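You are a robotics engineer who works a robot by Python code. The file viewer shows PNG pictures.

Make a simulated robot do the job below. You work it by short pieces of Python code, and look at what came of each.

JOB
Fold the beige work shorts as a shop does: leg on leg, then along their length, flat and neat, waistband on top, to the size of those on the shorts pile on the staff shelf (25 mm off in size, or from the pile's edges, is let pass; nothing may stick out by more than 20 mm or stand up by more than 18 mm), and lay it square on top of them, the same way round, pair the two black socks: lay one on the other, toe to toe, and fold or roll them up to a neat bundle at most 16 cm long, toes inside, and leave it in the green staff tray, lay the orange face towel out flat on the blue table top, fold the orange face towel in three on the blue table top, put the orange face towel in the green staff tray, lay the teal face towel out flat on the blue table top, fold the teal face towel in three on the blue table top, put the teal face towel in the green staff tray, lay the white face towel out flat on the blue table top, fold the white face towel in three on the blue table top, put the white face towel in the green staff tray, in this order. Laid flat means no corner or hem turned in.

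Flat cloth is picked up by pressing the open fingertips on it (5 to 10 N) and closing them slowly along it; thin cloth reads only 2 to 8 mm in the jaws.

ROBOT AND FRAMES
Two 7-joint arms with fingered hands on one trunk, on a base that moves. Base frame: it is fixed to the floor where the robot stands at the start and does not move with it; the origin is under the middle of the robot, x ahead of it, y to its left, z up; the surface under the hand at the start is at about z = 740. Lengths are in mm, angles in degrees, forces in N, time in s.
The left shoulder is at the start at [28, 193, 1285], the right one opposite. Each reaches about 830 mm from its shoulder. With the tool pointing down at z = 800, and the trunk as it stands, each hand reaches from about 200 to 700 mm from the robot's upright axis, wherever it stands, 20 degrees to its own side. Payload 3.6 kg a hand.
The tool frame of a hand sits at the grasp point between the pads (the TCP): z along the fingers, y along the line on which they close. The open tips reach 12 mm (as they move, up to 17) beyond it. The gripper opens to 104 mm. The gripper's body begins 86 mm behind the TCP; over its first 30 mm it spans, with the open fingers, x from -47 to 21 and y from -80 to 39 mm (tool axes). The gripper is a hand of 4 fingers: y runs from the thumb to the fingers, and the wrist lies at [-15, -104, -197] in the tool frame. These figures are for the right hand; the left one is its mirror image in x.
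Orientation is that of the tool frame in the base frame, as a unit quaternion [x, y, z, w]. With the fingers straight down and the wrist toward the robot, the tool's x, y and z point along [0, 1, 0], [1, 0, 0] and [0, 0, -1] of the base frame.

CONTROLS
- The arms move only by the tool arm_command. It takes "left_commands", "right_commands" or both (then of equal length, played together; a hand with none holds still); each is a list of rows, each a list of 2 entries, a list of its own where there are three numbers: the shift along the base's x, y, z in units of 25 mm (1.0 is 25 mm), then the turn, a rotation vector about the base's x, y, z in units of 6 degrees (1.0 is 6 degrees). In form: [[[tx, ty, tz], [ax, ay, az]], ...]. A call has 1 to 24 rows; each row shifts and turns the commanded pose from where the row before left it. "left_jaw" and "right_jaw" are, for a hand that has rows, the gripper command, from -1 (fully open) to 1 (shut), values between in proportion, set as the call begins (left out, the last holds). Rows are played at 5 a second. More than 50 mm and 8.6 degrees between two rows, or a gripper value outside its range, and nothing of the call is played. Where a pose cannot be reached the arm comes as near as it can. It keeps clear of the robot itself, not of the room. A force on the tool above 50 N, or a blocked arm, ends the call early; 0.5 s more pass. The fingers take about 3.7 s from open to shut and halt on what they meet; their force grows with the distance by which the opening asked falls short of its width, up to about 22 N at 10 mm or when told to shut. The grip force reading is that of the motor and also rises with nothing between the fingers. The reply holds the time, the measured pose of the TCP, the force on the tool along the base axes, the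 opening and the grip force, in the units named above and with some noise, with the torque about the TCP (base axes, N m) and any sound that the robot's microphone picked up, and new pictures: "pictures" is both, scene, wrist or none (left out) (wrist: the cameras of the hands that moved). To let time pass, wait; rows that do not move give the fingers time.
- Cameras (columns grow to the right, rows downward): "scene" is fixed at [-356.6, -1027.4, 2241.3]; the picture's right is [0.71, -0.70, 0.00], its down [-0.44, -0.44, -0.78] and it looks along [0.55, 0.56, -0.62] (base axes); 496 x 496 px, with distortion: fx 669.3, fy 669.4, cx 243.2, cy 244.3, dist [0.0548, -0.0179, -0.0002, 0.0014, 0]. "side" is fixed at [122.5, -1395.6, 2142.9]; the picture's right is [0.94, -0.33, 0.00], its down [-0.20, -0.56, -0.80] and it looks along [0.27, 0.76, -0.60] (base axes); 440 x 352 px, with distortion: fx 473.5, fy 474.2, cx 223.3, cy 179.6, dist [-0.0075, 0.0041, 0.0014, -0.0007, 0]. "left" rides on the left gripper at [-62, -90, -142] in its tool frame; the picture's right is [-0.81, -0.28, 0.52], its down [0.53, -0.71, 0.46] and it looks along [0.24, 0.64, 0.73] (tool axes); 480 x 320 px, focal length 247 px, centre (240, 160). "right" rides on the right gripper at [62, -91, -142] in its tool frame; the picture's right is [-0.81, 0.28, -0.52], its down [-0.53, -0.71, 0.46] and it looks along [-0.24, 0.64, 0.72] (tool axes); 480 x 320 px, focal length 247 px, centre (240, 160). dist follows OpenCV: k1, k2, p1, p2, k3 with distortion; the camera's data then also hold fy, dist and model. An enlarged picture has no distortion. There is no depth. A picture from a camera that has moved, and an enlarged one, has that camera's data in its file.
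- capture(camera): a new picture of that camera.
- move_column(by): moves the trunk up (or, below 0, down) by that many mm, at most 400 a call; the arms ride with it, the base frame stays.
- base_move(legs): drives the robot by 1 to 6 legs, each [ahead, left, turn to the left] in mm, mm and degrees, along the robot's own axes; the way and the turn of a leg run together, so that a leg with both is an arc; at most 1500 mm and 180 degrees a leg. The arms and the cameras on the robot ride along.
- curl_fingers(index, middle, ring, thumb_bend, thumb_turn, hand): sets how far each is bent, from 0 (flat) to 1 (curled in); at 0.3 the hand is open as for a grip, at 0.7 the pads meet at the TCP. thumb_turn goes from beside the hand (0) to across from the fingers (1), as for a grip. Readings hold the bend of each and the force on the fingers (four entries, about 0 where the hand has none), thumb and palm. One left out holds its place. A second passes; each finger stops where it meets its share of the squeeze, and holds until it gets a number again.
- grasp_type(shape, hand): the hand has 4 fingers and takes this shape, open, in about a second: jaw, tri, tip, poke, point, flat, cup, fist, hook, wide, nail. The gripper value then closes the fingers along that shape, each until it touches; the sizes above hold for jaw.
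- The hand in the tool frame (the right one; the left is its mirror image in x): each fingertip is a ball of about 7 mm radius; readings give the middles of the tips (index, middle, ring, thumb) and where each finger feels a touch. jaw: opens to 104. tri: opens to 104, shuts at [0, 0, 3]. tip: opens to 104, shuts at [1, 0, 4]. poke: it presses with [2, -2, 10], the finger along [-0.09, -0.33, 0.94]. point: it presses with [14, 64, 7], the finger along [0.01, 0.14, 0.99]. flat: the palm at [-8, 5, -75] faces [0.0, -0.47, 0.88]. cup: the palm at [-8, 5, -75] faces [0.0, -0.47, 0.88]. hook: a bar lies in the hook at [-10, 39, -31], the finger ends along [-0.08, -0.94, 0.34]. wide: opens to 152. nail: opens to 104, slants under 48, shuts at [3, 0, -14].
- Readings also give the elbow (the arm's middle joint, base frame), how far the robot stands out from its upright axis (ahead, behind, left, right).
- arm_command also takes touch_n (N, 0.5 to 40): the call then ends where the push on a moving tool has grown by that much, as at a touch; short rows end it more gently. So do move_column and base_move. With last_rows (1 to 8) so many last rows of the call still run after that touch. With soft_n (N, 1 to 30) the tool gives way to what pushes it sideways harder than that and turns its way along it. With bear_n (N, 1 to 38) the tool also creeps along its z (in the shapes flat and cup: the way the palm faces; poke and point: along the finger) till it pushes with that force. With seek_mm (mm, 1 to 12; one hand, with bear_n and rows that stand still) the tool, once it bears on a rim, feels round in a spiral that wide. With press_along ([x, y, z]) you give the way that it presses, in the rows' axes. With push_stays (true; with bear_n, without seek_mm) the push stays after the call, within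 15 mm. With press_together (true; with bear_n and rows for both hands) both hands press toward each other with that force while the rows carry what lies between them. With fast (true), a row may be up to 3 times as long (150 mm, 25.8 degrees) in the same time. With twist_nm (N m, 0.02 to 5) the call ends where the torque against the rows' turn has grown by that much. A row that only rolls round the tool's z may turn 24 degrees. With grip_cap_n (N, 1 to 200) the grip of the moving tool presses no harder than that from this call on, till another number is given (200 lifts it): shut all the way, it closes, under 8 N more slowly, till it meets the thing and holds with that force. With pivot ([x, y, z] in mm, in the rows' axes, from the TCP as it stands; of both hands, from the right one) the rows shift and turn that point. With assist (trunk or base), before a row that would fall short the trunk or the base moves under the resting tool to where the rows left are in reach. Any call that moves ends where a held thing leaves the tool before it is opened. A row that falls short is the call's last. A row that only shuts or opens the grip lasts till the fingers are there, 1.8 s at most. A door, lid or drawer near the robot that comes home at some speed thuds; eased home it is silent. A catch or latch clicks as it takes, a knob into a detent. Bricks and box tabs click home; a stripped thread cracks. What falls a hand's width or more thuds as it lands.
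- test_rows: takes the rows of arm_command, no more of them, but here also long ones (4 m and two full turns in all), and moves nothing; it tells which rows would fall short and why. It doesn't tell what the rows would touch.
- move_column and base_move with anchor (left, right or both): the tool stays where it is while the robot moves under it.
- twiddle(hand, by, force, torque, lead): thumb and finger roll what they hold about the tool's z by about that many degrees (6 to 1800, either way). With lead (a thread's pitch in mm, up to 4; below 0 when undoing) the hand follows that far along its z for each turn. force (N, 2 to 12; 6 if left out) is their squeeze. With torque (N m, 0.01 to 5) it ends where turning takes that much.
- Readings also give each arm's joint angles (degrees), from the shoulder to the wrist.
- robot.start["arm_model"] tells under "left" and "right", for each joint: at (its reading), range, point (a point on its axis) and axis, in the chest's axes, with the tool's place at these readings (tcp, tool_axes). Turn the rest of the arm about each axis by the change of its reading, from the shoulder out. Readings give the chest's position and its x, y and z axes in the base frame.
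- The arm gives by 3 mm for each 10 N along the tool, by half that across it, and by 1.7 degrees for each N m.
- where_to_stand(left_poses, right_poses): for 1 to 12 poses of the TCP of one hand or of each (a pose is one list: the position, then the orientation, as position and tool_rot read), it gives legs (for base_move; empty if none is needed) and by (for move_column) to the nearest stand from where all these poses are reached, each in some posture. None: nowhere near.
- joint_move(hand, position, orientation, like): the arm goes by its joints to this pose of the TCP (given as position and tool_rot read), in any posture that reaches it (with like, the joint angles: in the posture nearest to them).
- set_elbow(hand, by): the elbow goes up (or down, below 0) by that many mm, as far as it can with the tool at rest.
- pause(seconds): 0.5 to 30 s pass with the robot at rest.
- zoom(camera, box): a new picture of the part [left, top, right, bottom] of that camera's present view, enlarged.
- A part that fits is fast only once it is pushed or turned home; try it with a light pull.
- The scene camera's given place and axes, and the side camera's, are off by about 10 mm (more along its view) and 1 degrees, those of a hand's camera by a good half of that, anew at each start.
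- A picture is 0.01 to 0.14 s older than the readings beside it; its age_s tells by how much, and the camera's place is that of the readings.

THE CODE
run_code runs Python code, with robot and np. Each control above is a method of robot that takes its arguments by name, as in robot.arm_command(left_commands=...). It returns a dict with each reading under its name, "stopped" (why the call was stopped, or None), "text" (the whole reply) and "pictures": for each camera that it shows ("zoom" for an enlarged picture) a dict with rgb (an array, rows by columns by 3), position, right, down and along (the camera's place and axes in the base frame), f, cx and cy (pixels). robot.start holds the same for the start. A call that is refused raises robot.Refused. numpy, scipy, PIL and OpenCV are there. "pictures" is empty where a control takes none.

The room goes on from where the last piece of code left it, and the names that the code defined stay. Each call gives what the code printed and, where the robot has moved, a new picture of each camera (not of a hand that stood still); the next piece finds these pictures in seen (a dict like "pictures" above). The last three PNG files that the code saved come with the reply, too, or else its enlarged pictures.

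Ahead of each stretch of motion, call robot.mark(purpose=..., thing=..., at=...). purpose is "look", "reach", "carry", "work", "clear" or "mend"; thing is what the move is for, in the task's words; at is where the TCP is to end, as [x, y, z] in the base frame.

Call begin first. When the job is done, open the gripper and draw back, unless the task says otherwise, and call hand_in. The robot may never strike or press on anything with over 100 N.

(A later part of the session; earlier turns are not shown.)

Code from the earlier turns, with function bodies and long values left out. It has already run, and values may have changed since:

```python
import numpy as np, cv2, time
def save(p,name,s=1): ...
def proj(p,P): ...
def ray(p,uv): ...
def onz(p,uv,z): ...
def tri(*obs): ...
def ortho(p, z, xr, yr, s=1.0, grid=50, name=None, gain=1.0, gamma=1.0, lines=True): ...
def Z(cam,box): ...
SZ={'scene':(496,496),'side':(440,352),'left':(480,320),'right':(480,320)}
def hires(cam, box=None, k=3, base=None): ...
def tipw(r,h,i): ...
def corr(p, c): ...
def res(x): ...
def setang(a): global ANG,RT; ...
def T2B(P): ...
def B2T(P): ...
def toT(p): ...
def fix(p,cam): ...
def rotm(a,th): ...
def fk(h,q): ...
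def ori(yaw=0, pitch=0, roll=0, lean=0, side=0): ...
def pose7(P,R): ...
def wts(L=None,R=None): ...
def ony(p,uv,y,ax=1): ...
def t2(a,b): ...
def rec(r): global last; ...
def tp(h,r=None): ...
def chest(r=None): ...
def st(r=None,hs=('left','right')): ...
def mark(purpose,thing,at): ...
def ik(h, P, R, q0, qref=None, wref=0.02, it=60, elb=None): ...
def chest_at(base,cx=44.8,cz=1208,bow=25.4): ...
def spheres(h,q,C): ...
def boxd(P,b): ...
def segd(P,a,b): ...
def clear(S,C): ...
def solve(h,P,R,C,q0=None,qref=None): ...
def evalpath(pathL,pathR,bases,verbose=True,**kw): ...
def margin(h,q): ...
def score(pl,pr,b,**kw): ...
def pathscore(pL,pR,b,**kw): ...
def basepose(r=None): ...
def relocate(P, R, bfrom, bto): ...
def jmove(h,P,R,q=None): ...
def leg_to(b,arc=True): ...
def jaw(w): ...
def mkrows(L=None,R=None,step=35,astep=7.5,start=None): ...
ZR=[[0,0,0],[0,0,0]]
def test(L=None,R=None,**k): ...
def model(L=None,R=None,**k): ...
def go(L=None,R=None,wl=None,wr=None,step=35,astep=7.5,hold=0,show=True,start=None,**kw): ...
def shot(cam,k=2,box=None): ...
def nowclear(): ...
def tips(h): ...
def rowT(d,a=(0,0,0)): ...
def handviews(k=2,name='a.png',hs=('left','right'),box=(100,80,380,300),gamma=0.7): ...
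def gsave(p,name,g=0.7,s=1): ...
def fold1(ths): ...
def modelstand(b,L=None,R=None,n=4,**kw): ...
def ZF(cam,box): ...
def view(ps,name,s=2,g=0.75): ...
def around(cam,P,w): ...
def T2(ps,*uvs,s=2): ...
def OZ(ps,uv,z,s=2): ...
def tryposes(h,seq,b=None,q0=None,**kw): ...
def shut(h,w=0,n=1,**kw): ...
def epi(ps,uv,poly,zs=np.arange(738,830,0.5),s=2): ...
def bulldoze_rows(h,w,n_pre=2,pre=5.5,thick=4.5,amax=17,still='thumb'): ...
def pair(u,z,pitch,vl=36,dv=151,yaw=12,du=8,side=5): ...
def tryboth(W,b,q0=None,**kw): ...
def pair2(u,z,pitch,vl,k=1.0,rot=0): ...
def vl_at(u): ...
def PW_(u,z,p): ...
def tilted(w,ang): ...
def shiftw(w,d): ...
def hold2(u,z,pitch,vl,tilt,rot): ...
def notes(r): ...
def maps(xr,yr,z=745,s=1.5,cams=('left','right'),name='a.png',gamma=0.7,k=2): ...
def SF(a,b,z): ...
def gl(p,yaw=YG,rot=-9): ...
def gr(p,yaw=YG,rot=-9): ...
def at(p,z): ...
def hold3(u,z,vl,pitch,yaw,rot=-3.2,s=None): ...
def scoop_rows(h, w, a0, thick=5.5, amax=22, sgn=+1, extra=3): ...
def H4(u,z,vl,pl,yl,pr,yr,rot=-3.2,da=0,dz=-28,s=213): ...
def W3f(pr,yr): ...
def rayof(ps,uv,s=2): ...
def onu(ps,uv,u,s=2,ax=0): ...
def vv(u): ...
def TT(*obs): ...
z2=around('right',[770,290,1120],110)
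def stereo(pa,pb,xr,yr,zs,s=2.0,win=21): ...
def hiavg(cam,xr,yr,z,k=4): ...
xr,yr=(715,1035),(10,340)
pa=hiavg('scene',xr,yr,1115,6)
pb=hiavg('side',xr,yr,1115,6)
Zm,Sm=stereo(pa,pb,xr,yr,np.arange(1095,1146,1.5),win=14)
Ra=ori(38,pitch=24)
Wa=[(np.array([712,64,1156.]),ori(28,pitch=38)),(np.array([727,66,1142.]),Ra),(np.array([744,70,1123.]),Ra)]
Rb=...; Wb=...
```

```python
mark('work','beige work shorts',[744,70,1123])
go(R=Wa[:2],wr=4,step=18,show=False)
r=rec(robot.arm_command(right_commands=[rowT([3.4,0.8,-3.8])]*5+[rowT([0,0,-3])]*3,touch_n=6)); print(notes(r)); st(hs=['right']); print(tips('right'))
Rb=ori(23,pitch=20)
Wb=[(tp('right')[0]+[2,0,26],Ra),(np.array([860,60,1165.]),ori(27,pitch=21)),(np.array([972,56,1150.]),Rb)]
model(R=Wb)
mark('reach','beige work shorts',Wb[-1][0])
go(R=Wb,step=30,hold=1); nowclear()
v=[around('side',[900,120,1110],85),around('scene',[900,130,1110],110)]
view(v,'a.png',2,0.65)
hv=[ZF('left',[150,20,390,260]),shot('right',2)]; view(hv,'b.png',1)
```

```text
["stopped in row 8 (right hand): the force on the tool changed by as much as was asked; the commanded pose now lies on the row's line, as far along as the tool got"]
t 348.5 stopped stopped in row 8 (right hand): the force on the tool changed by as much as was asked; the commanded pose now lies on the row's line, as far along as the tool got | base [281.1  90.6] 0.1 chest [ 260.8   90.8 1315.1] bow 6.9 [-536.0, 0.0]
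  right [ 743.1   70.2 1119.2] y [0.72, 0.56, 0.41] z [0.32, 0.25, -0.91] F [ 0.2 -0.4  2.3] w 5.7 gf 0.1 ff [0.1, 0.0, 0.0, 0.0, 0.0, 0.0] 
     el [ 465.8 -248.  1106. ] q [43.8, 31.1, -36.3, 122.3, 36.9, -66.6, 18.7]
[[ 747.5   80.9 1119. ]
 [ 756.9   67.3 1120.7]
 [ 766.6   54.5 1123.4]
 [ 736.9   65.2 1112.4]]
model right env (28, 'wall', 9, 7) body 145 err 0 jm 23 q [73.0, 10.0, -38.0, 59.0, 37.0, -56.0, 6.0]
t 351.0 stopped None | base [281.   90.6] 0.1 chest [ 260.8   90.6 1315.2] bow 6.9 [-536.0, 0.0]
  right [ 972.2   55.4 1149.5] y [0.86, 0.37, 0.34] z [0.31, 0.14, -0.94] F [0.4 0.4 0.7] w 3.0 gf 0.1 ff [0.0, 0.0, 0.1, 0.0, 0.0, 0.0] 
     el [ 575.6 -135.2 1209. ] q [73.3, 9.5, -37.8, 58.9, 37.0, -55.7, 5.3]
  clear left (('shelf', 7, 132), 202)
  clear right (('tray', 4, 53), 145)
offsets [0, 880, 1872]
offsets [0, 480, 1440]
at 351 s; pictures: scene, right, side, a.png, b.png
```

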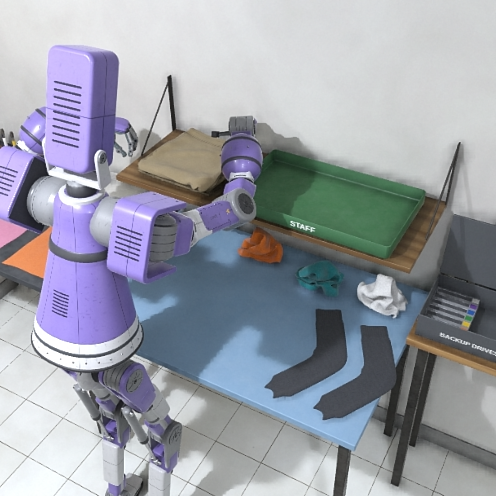

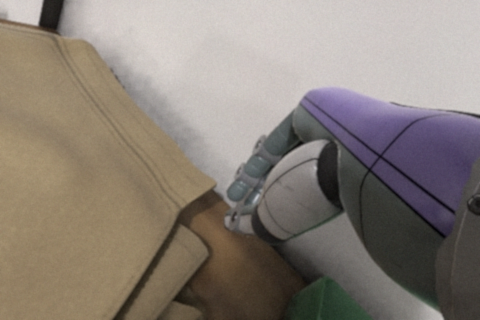

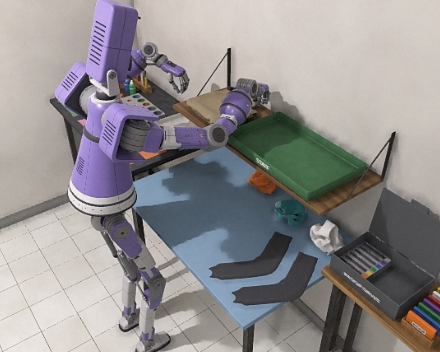

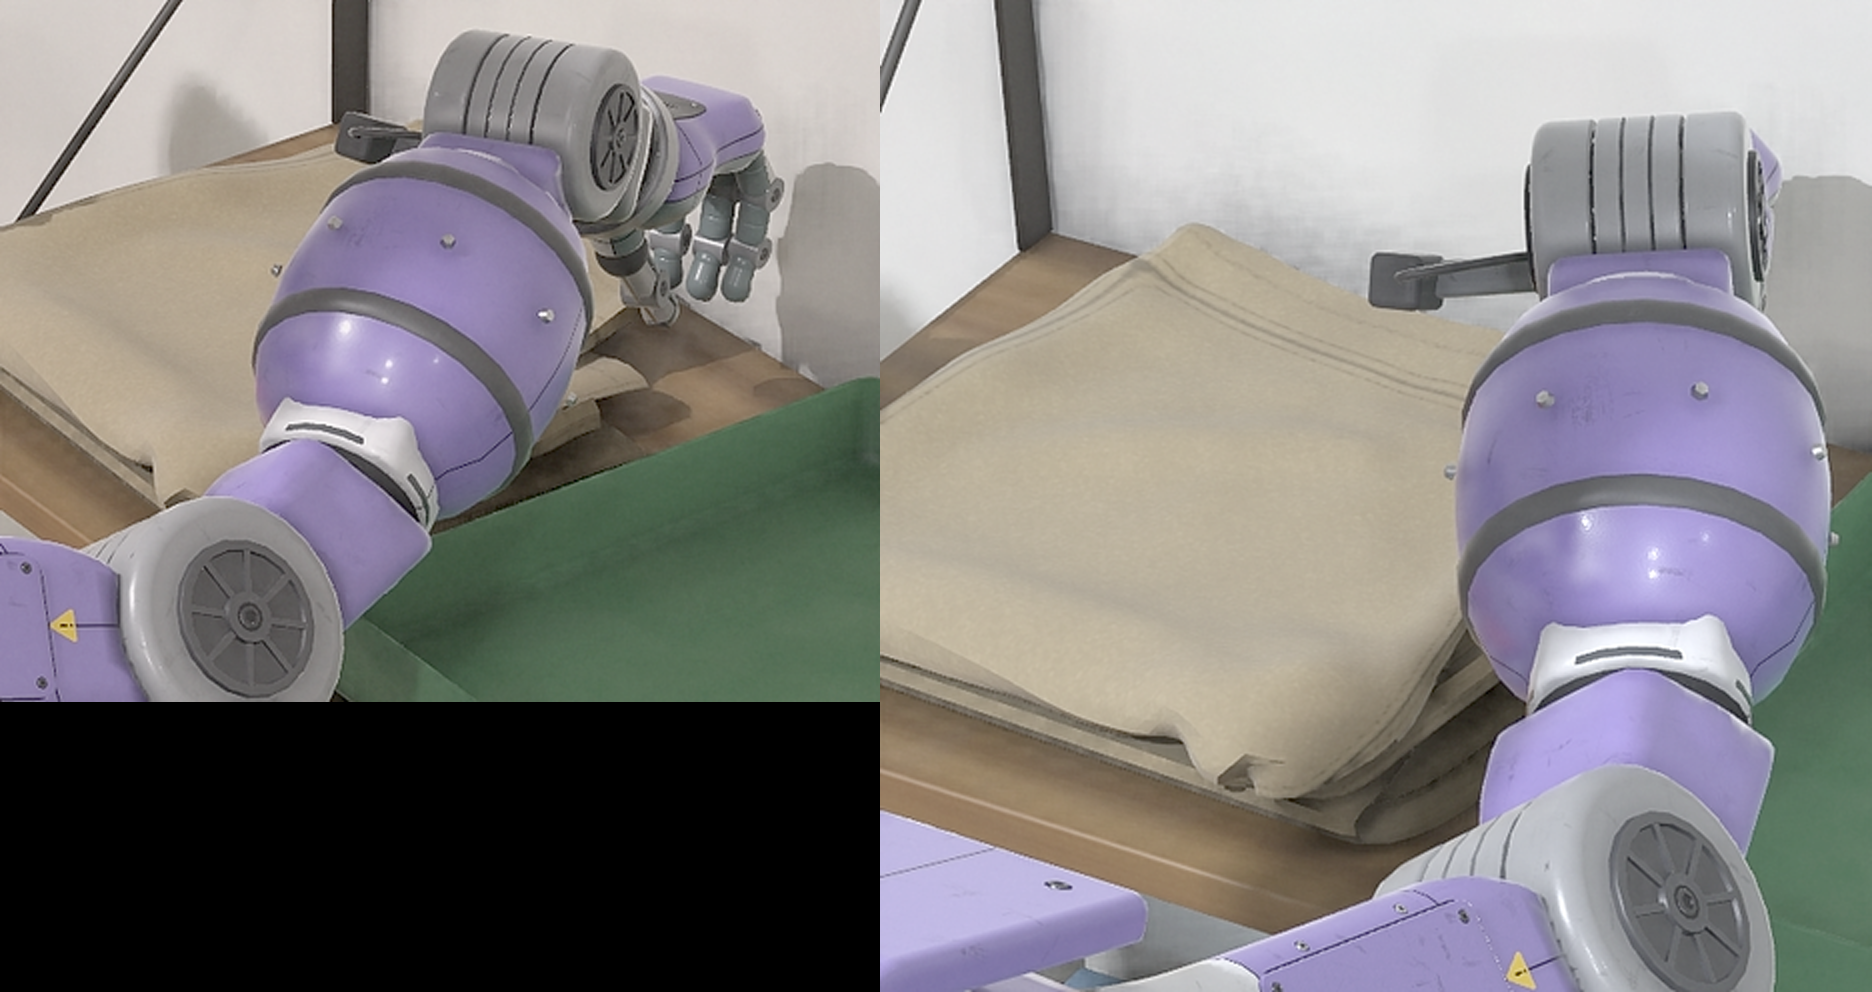

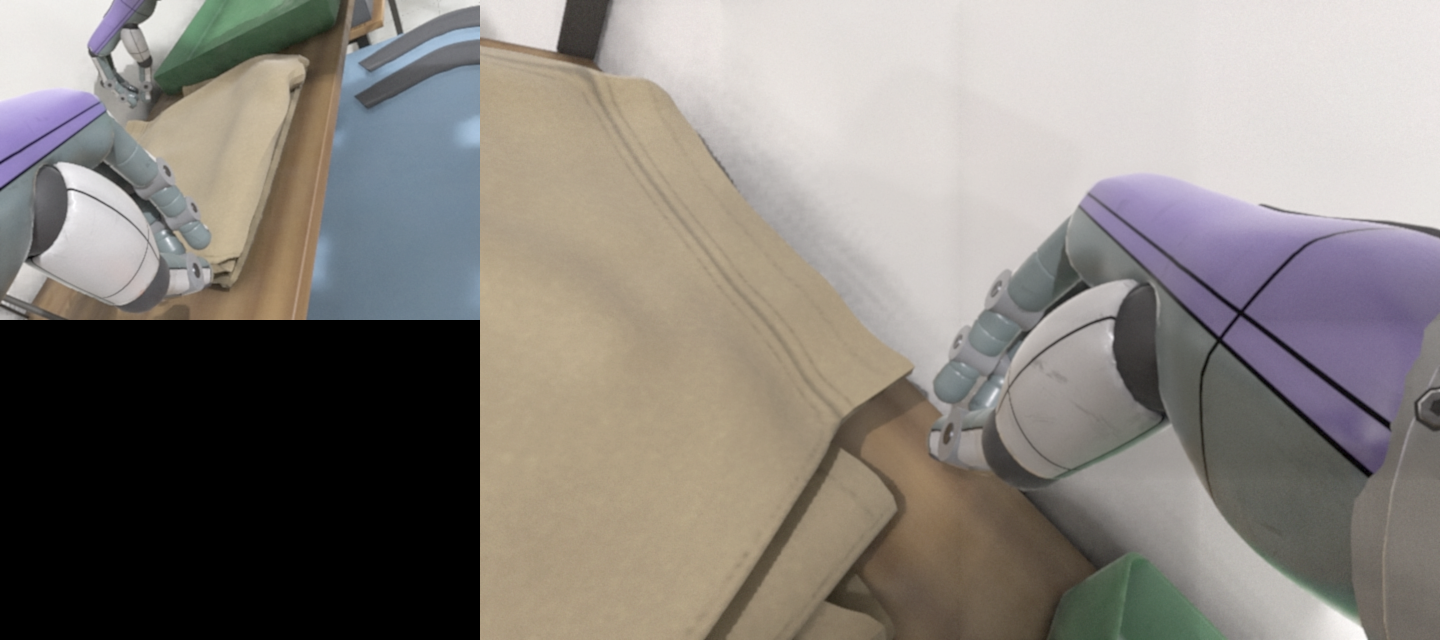

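```python
mark('work','beige work shorts',[989,96,1119])
go(R=[(np.array([979,60,1121.]),Rb)],step=14,show=False)
p0=ZF('right',[100,100,340,300])
r=go(R=[(np.array([984,78,1119.]),Rb),(np.array([989,96,1119.]),Rb)],step=5,touch_n=5); nowclear(); print(tips('right'))
p1=ZF('right',[100,100,340,300])
view([p0,p1],'b.png',2,0.65)
v=[around('side',[900,120,1110],85),around('scene',[900,180,1110],110)]
view(v,'a.png',2,0.65)
```

```text
['right_touch: [-, -, -, [2.5, -11.7, 11.8]]']
t 354.1 stopped None | base [281.   90.6] 0.1 chest [ 261.    90.6 1315.2] bow 6.9 [-536.0, 0.0]
  right [ 989.2   95.6 1119.1] y [0.86, 0.37, 0.34] z [0.32, 0.13, -0.94] F [ 1.6 -1.7  3.2] w 4.9 gf 0.1 ff [0.0, 0.0, 0.0, 0.1, 3.3, 0.1] 
     el [ 579.3  -92.4 1218. ] q [75.1, 1.8, -39.3, 46.0, 33.4, -47.8, 5.0]
  clear left (('shelf', 7, 132), 202)
  clear right (('tray', 4, 39), 130)
[[ 996.2  104.7 1118.2]
 [1002.8   88.9 1117.9]
 [1008.    74.3 1122.8]
 [ 981.2   91.2 1114.9]]
offsets [0, 960, 1920]
offsets [0, 880, 1872]
at 354 s; pictures: scene, right, side, b.png, a.png
```

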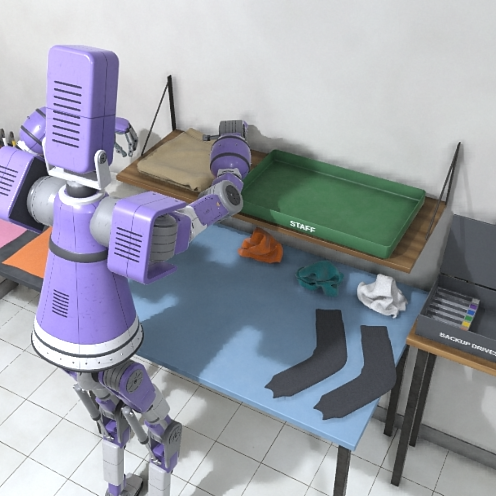

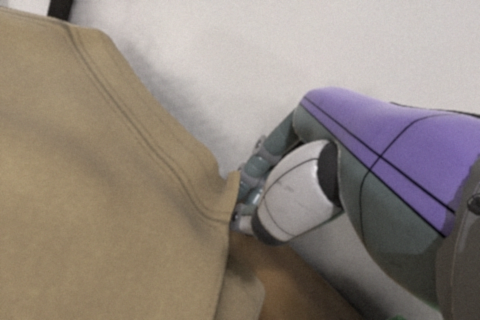

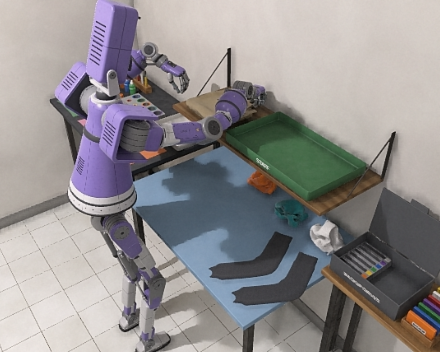

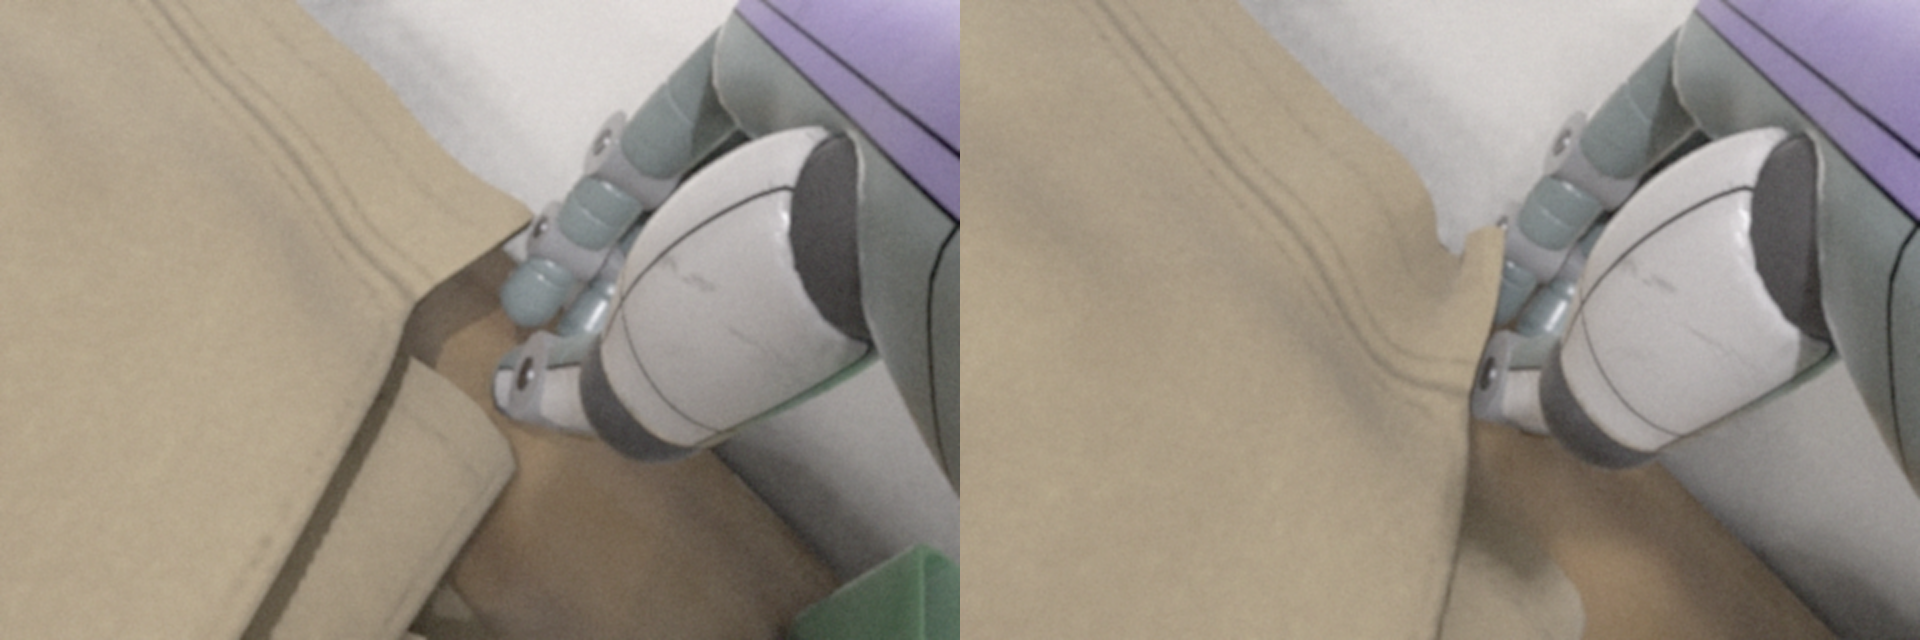

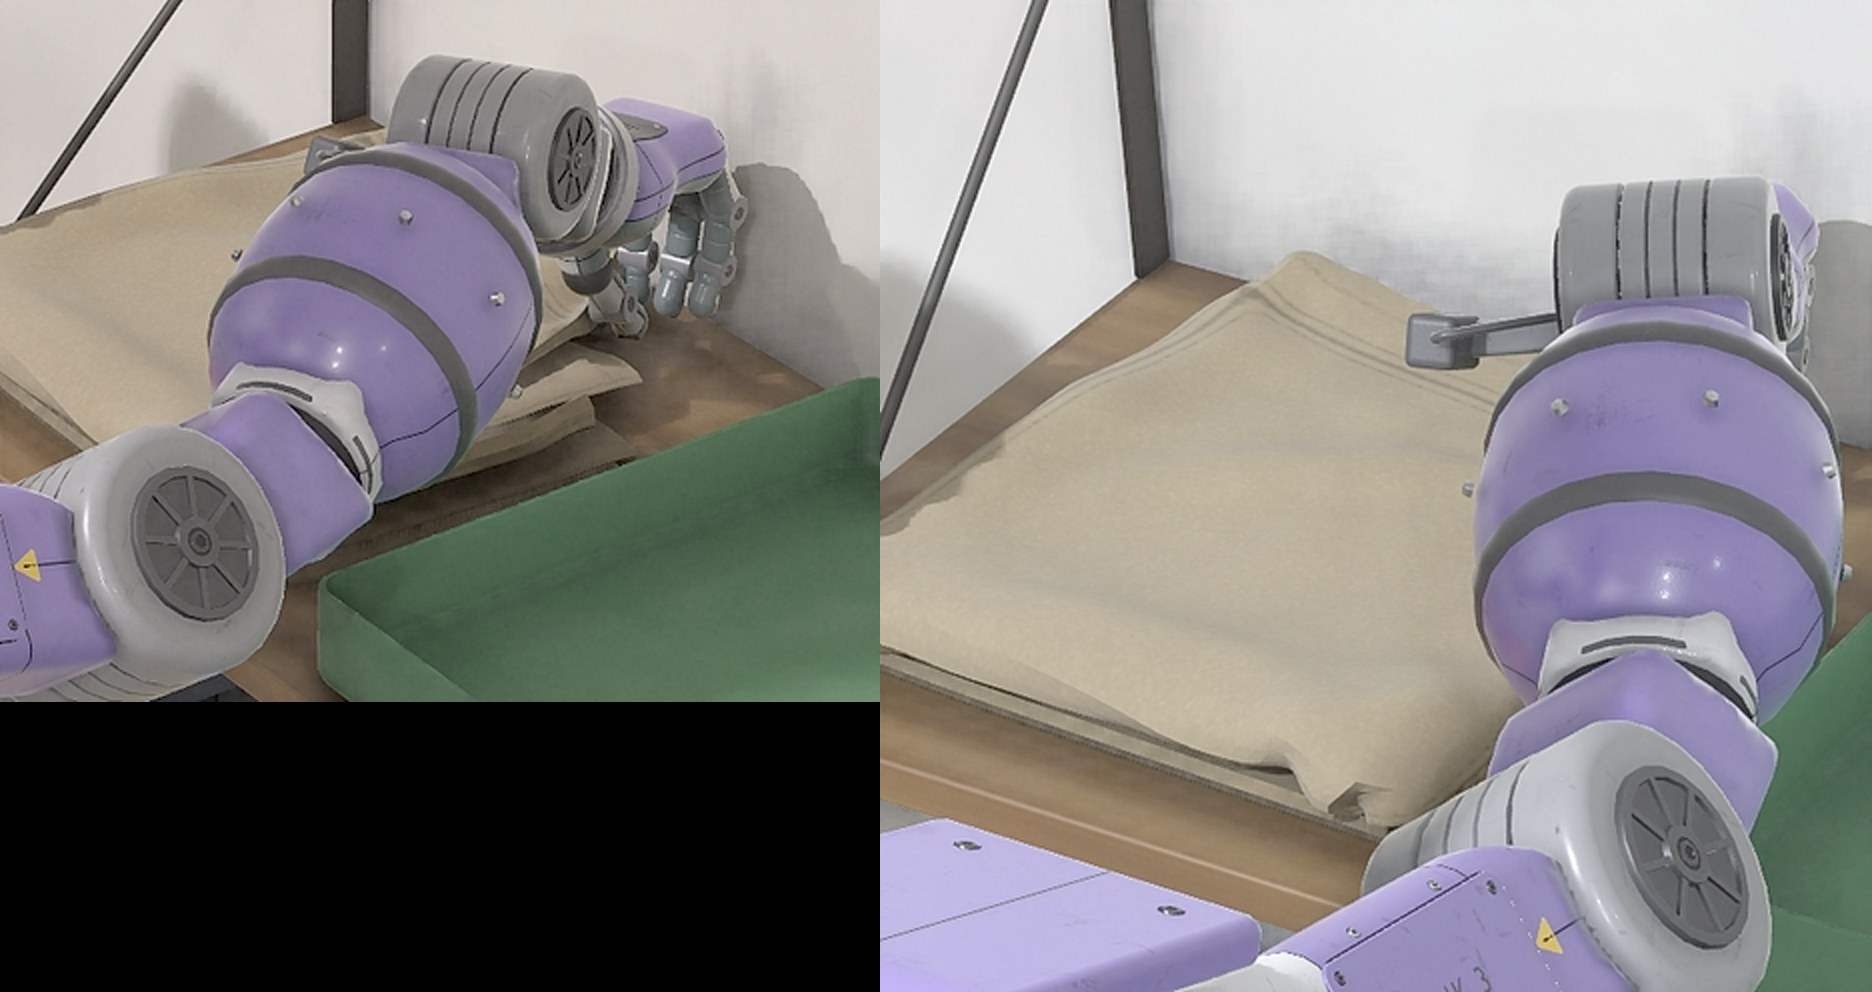

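```python
mark('mend','beige work shorts',[975,56,1145])
go(R=[(np.array([984,76,1122.]),Rb),(np.array([978,58,1128.]),Rb),(np.array([974,56,1146.]),Rb)],step=7,hold=1)
p1=ZF('right',[100,100,340,300]); p2=around('left',[985,100,1120],60)
view([p1,p2],'b.png',2,0.65)
v=[around('side',[960,100,1110],45),around('scene',[900,180,1110],110)]
view(v,'a.png',2,0.65)
```

```text
t 356.4 stopped None | base [281.   90.6] 0.1 chest [ 261.    90.9 1315.2] bow 6.9 [-536.0, 0.0]
  right [ 973.7   56.3 1145.5] y [0.86, 0.37, 0.34] z [0.31, 0.14, -0.94] F [0.8 0.2 0.6] w 3.8 gf 0.1 ff [0.1, 0.0, 0.1, 0.0, 0.0, 0.0] 
     el [ 574.3 -132.7 1207. ] q [72.8, 9.0, -37.1, 58.4, 36.3, -55.3, 4.8]
offsets [0, 960, 1920]
offsets [0, 880, 1872]
at 356 s; pictures: scene, right, side, b.png, a.png
```

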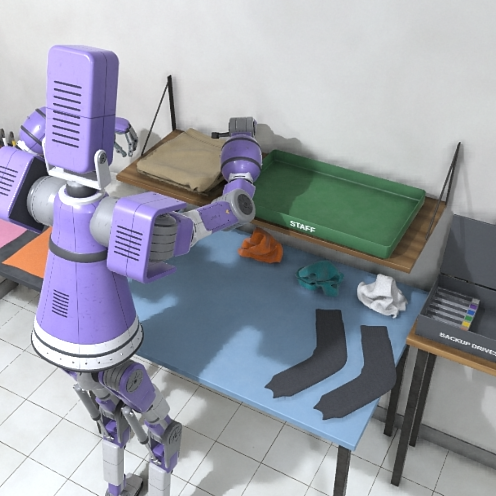

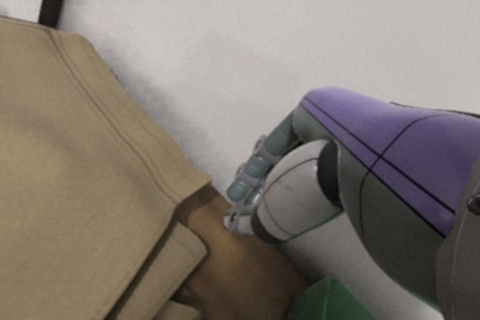

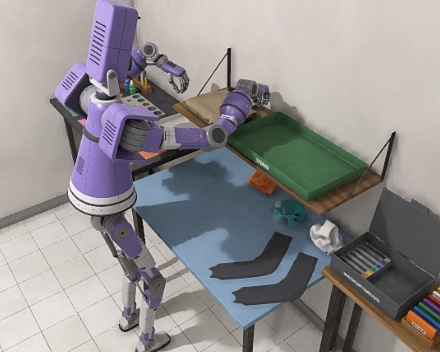

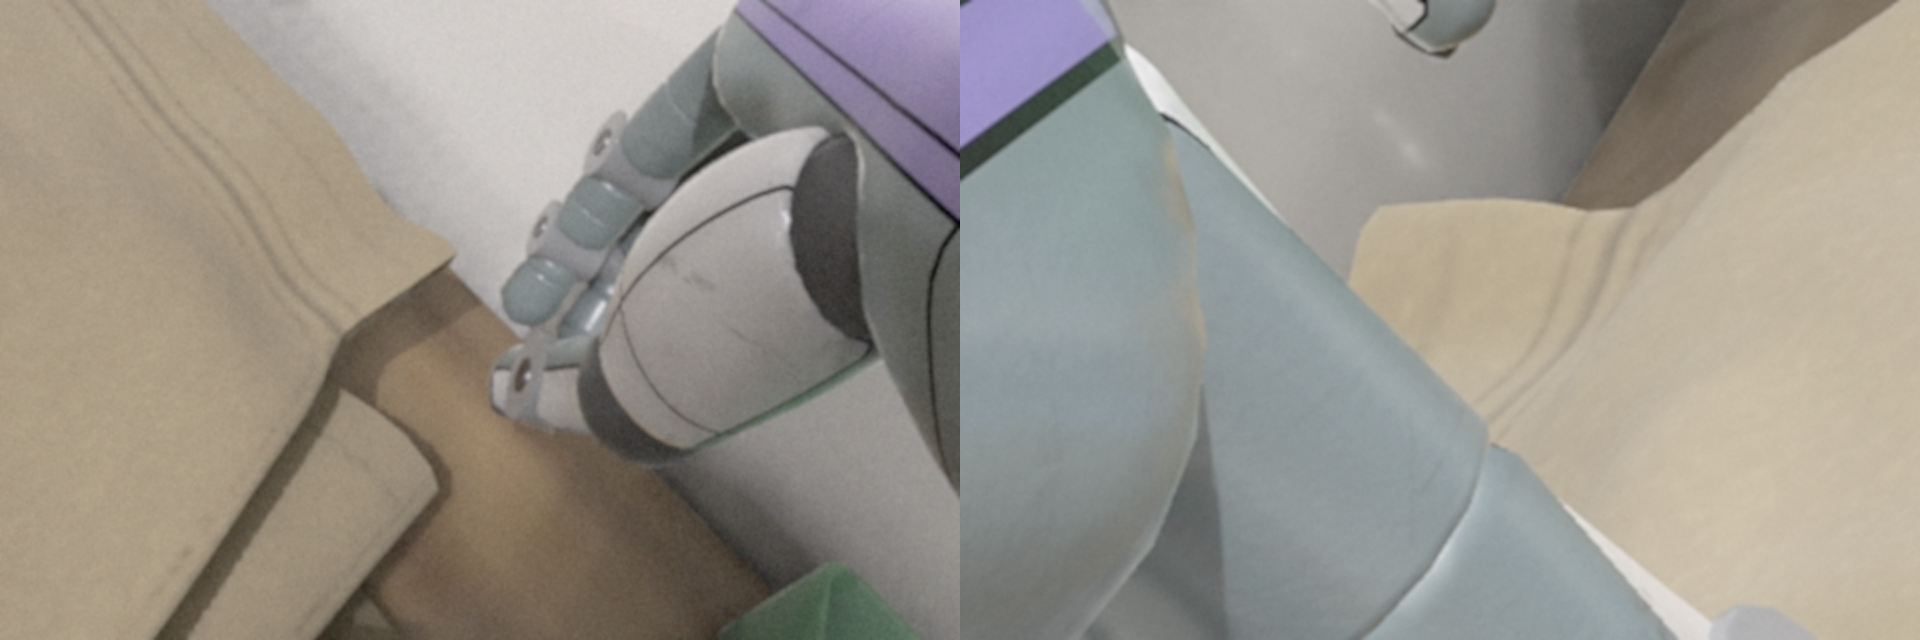

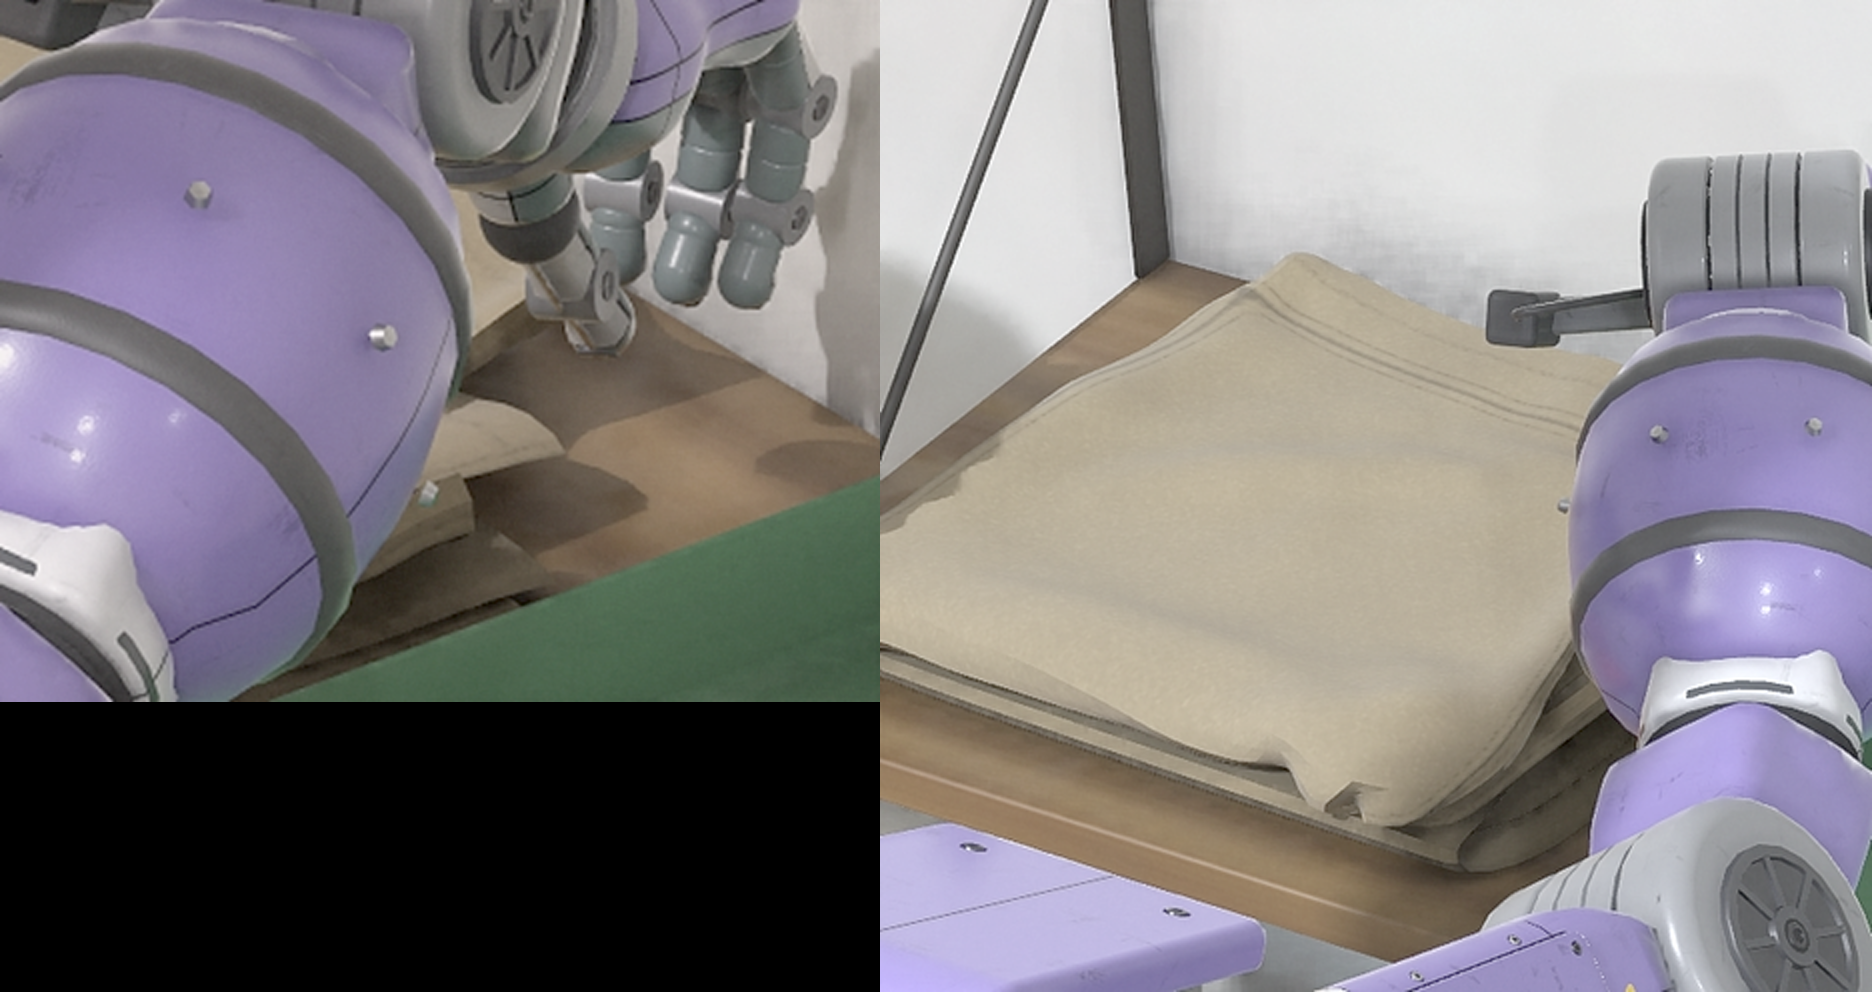

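```python
print(T2([p1,p2],(452,243),(1380,208)))
lv=ZF('left',[240,20,400,140]); sv=around('scene',[770,90,1120],55); dv=around('side',[770,90,1120],45)
view([lv,sv],'a.png',2,0.65); view([dv],'b.png',2,0.65); print(lv['position'])
```

```text
(array([ 986.4,   92.5, 1134.3]), 1.9)
offsets [0, 960, 1952]
offsets [0, 880]
[ 611.6  394.  1288.7]
at 356 s; pictures: a.png, b.png
```

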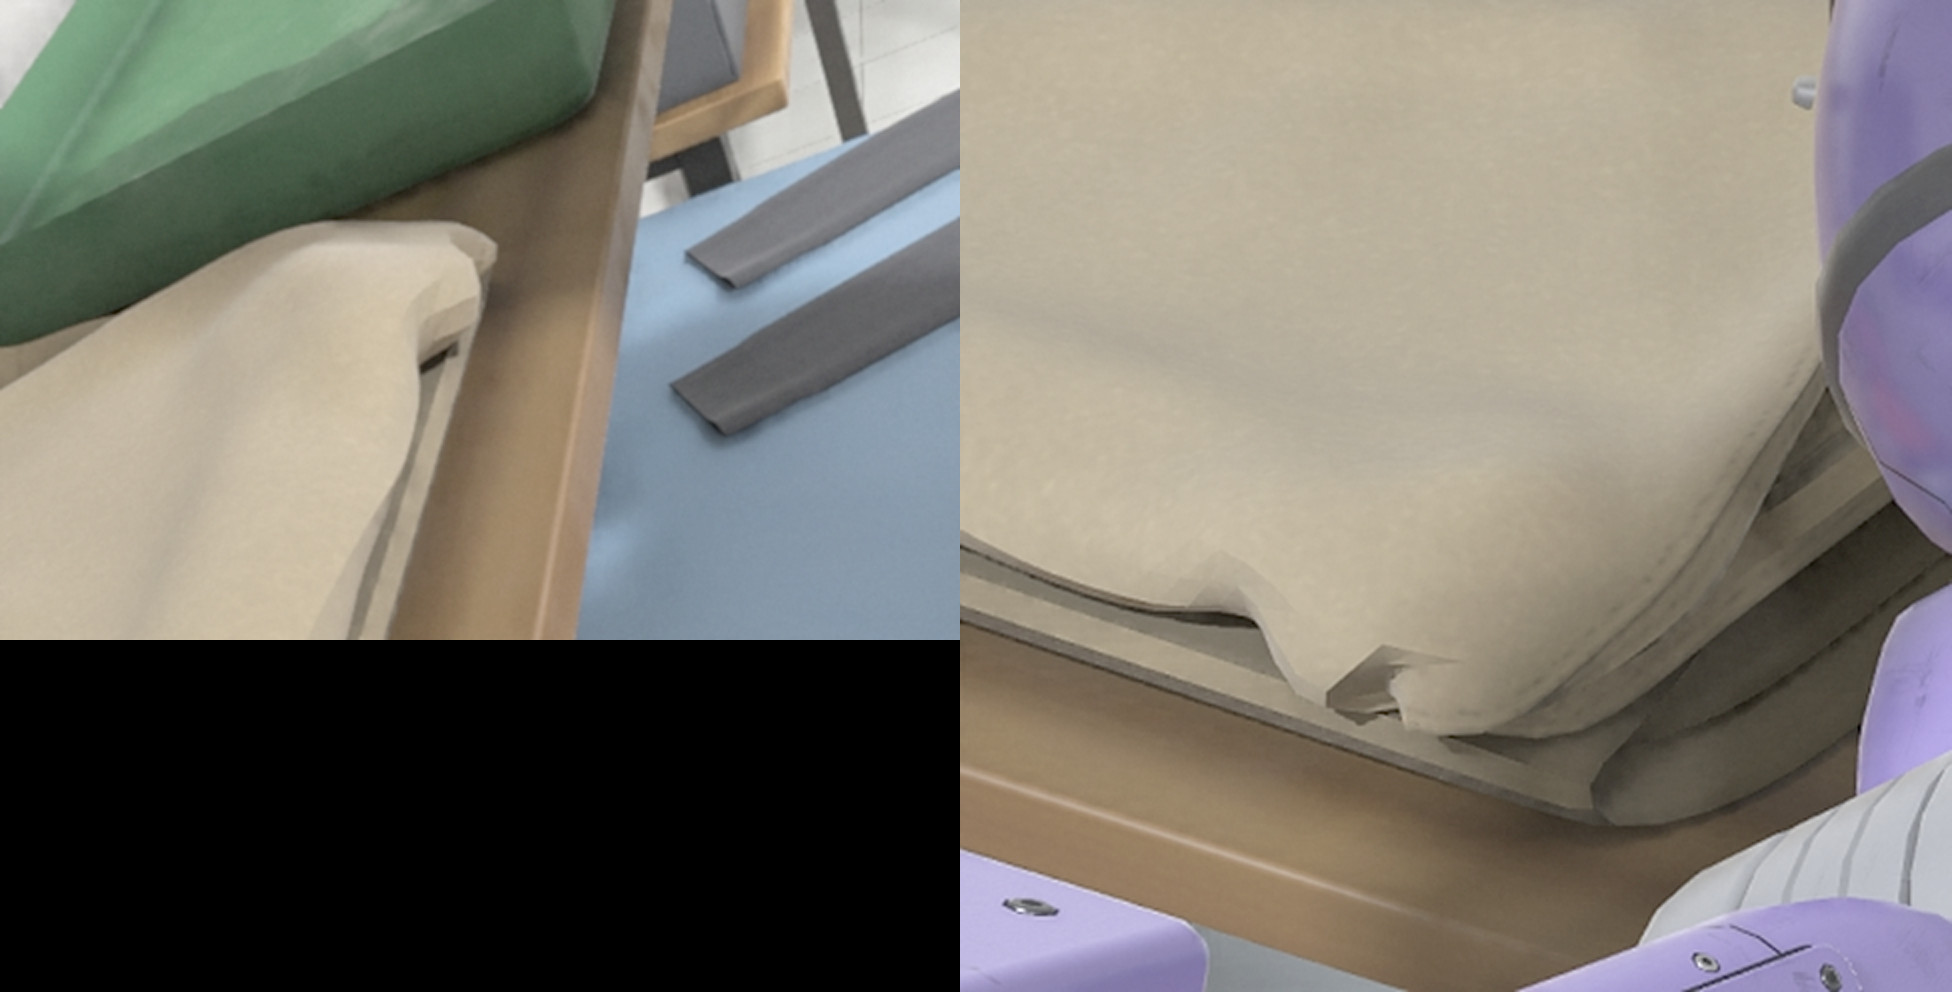

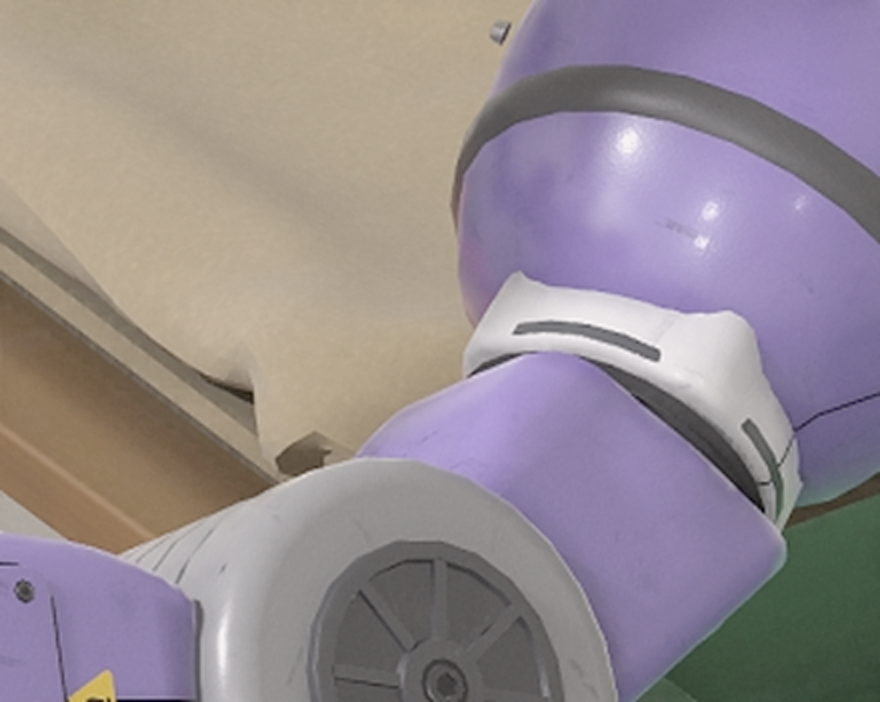

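```python
print([np.round(onu([lv],(335,222),x,ax=1)).tolist() for x in (55,65,80)])
mark('work','beige work shorts',[987,96,1120])
go(R=[(np.array([978,80,1152.]),Rb),(np.array([981,99,1146.]),Rb)],step=14,show=False)
r=rec(robot.arm_command(right_commands=[rowT([0,0,-5])]*7,touch_n=4)); print(notes(r)); st(hs=['right']); print(tips('right'))
r=rec(robot.arm_command(right_commands=[rowT([2.4,-1.3,0])]*3+[ZR],bear_n=3,press_along=[0,0,-1])); print(notes(r)); st(hs=['right'])
p=tp('right')[0]
Rd=ori(35,pitch=20)
mark('reach','beige work shorts',[778,74,1155])
go(R=[(p+[0,0,12],Rb),(p+[-8,-3,35],Rb),(np.array([880,85,1168.]),ori(28,pitch=20)),(np.array([778,74,1158.]),Rd)],step=26,hold=1)
lv=ZF('left',[150,20,400,187]); 
v=[around('side',[900,120,1110],85),around('scene',[900,150,1110],110)]
view(v,'a.png',2,0.65); view([lv,shot('right',1)],'b.png',2,0.65)
print([np.round(onu([ZF('left',[240,20,400,140])],(335,222),x,ax=1)).tolist() for x in (55,65,80)])
```

```text
[[765.0, 55.0, 1131.0], [761.0, 65.0, 1136.0], [754.0, 80.0, 1143.0]]
["stopped in row 7 (right hand): the force on the tool changed by as much as was asked; the commanded pose now lies on the row's line, as far along as the tool got"]
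t 359.5 stopped stopped in row 7 (right hand): the force on the tool changed by as much as was asked; the commanded pose now lies on the row's line, as far along as the tool got | base [281.1  90.6] 0.1 chest [ 261.2   90.9 1315.1] bow 6.9 [-536.0, 0.0]
  right [ 981.3   99.2 1124.5] y [0.87, 0.36, 0.34] z [0.31, 0.14, -0.94] F [1.  0.8 2.6] w 3.4 gf 0.0 ff [0.0, 0.0, 0.0, 0.0, 0.0, 0.0] 
     el [ 577.8  -97.2 1211. ] q [73.8, 2.5, -38.5, 50.3, 32.0, -50.5, 6.9]
[[ 988.3  108.4 1123.6]
 [ 994.9   92.6 1123.2]
 [1000.2   78.  1127.9]
 [ 973.8   97.  1118.7]]
[]
t 360.9 stopped None | base [281.   90.6] 0.1 chest [ 260.7   90.9 1315.2] bow 6.8 [-536.0, 0.0]
  right [ 987.6   95.9 1124.2] y [0.87, 0.36, 0.34] z [0.31, 0.13, -0.94] F [-0.6  0.7  3. ] w 3.6 gf 0.1 ff [0.0, 0.0, 0.0, 0.0, 0.1, 0.0] 
     el [ 580.3  -92.7 1218. ] q [75.1, 1.8, -38.2, 46.6, 33.2, -48.9, 4.9]
t 363.6 stopped None | base [281.   90.6] 0.1 chest [ 261.3   91.  1315.2] bow 6.9 [-536.0, 0.0]
  right [ 778.1   73.1 1157. ] y [0.77, 0.54, 0.34] z [0.28, 0.19, -0.94] F [0.6 0.1 0.4] w 2.9 gf 0.1 ff [0.1, 0.0, 0.0, 0.0, 0.0, 0.0] 
     el [ 509.2 -212.2 1129. ] q [53.2, 23.8, -34.2, 114.0, 38.7, -77.4, 17.0]
offsets [0, 880, 1872]
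offsets [0, 960, 1920]
[[766.0, 55.0, 1131.0], [761.0, 65.0, 1135.0], [754.0, 80.0, 1142.0]]
at 364 s; pictures: scene, right, side, a.png, b.png
```

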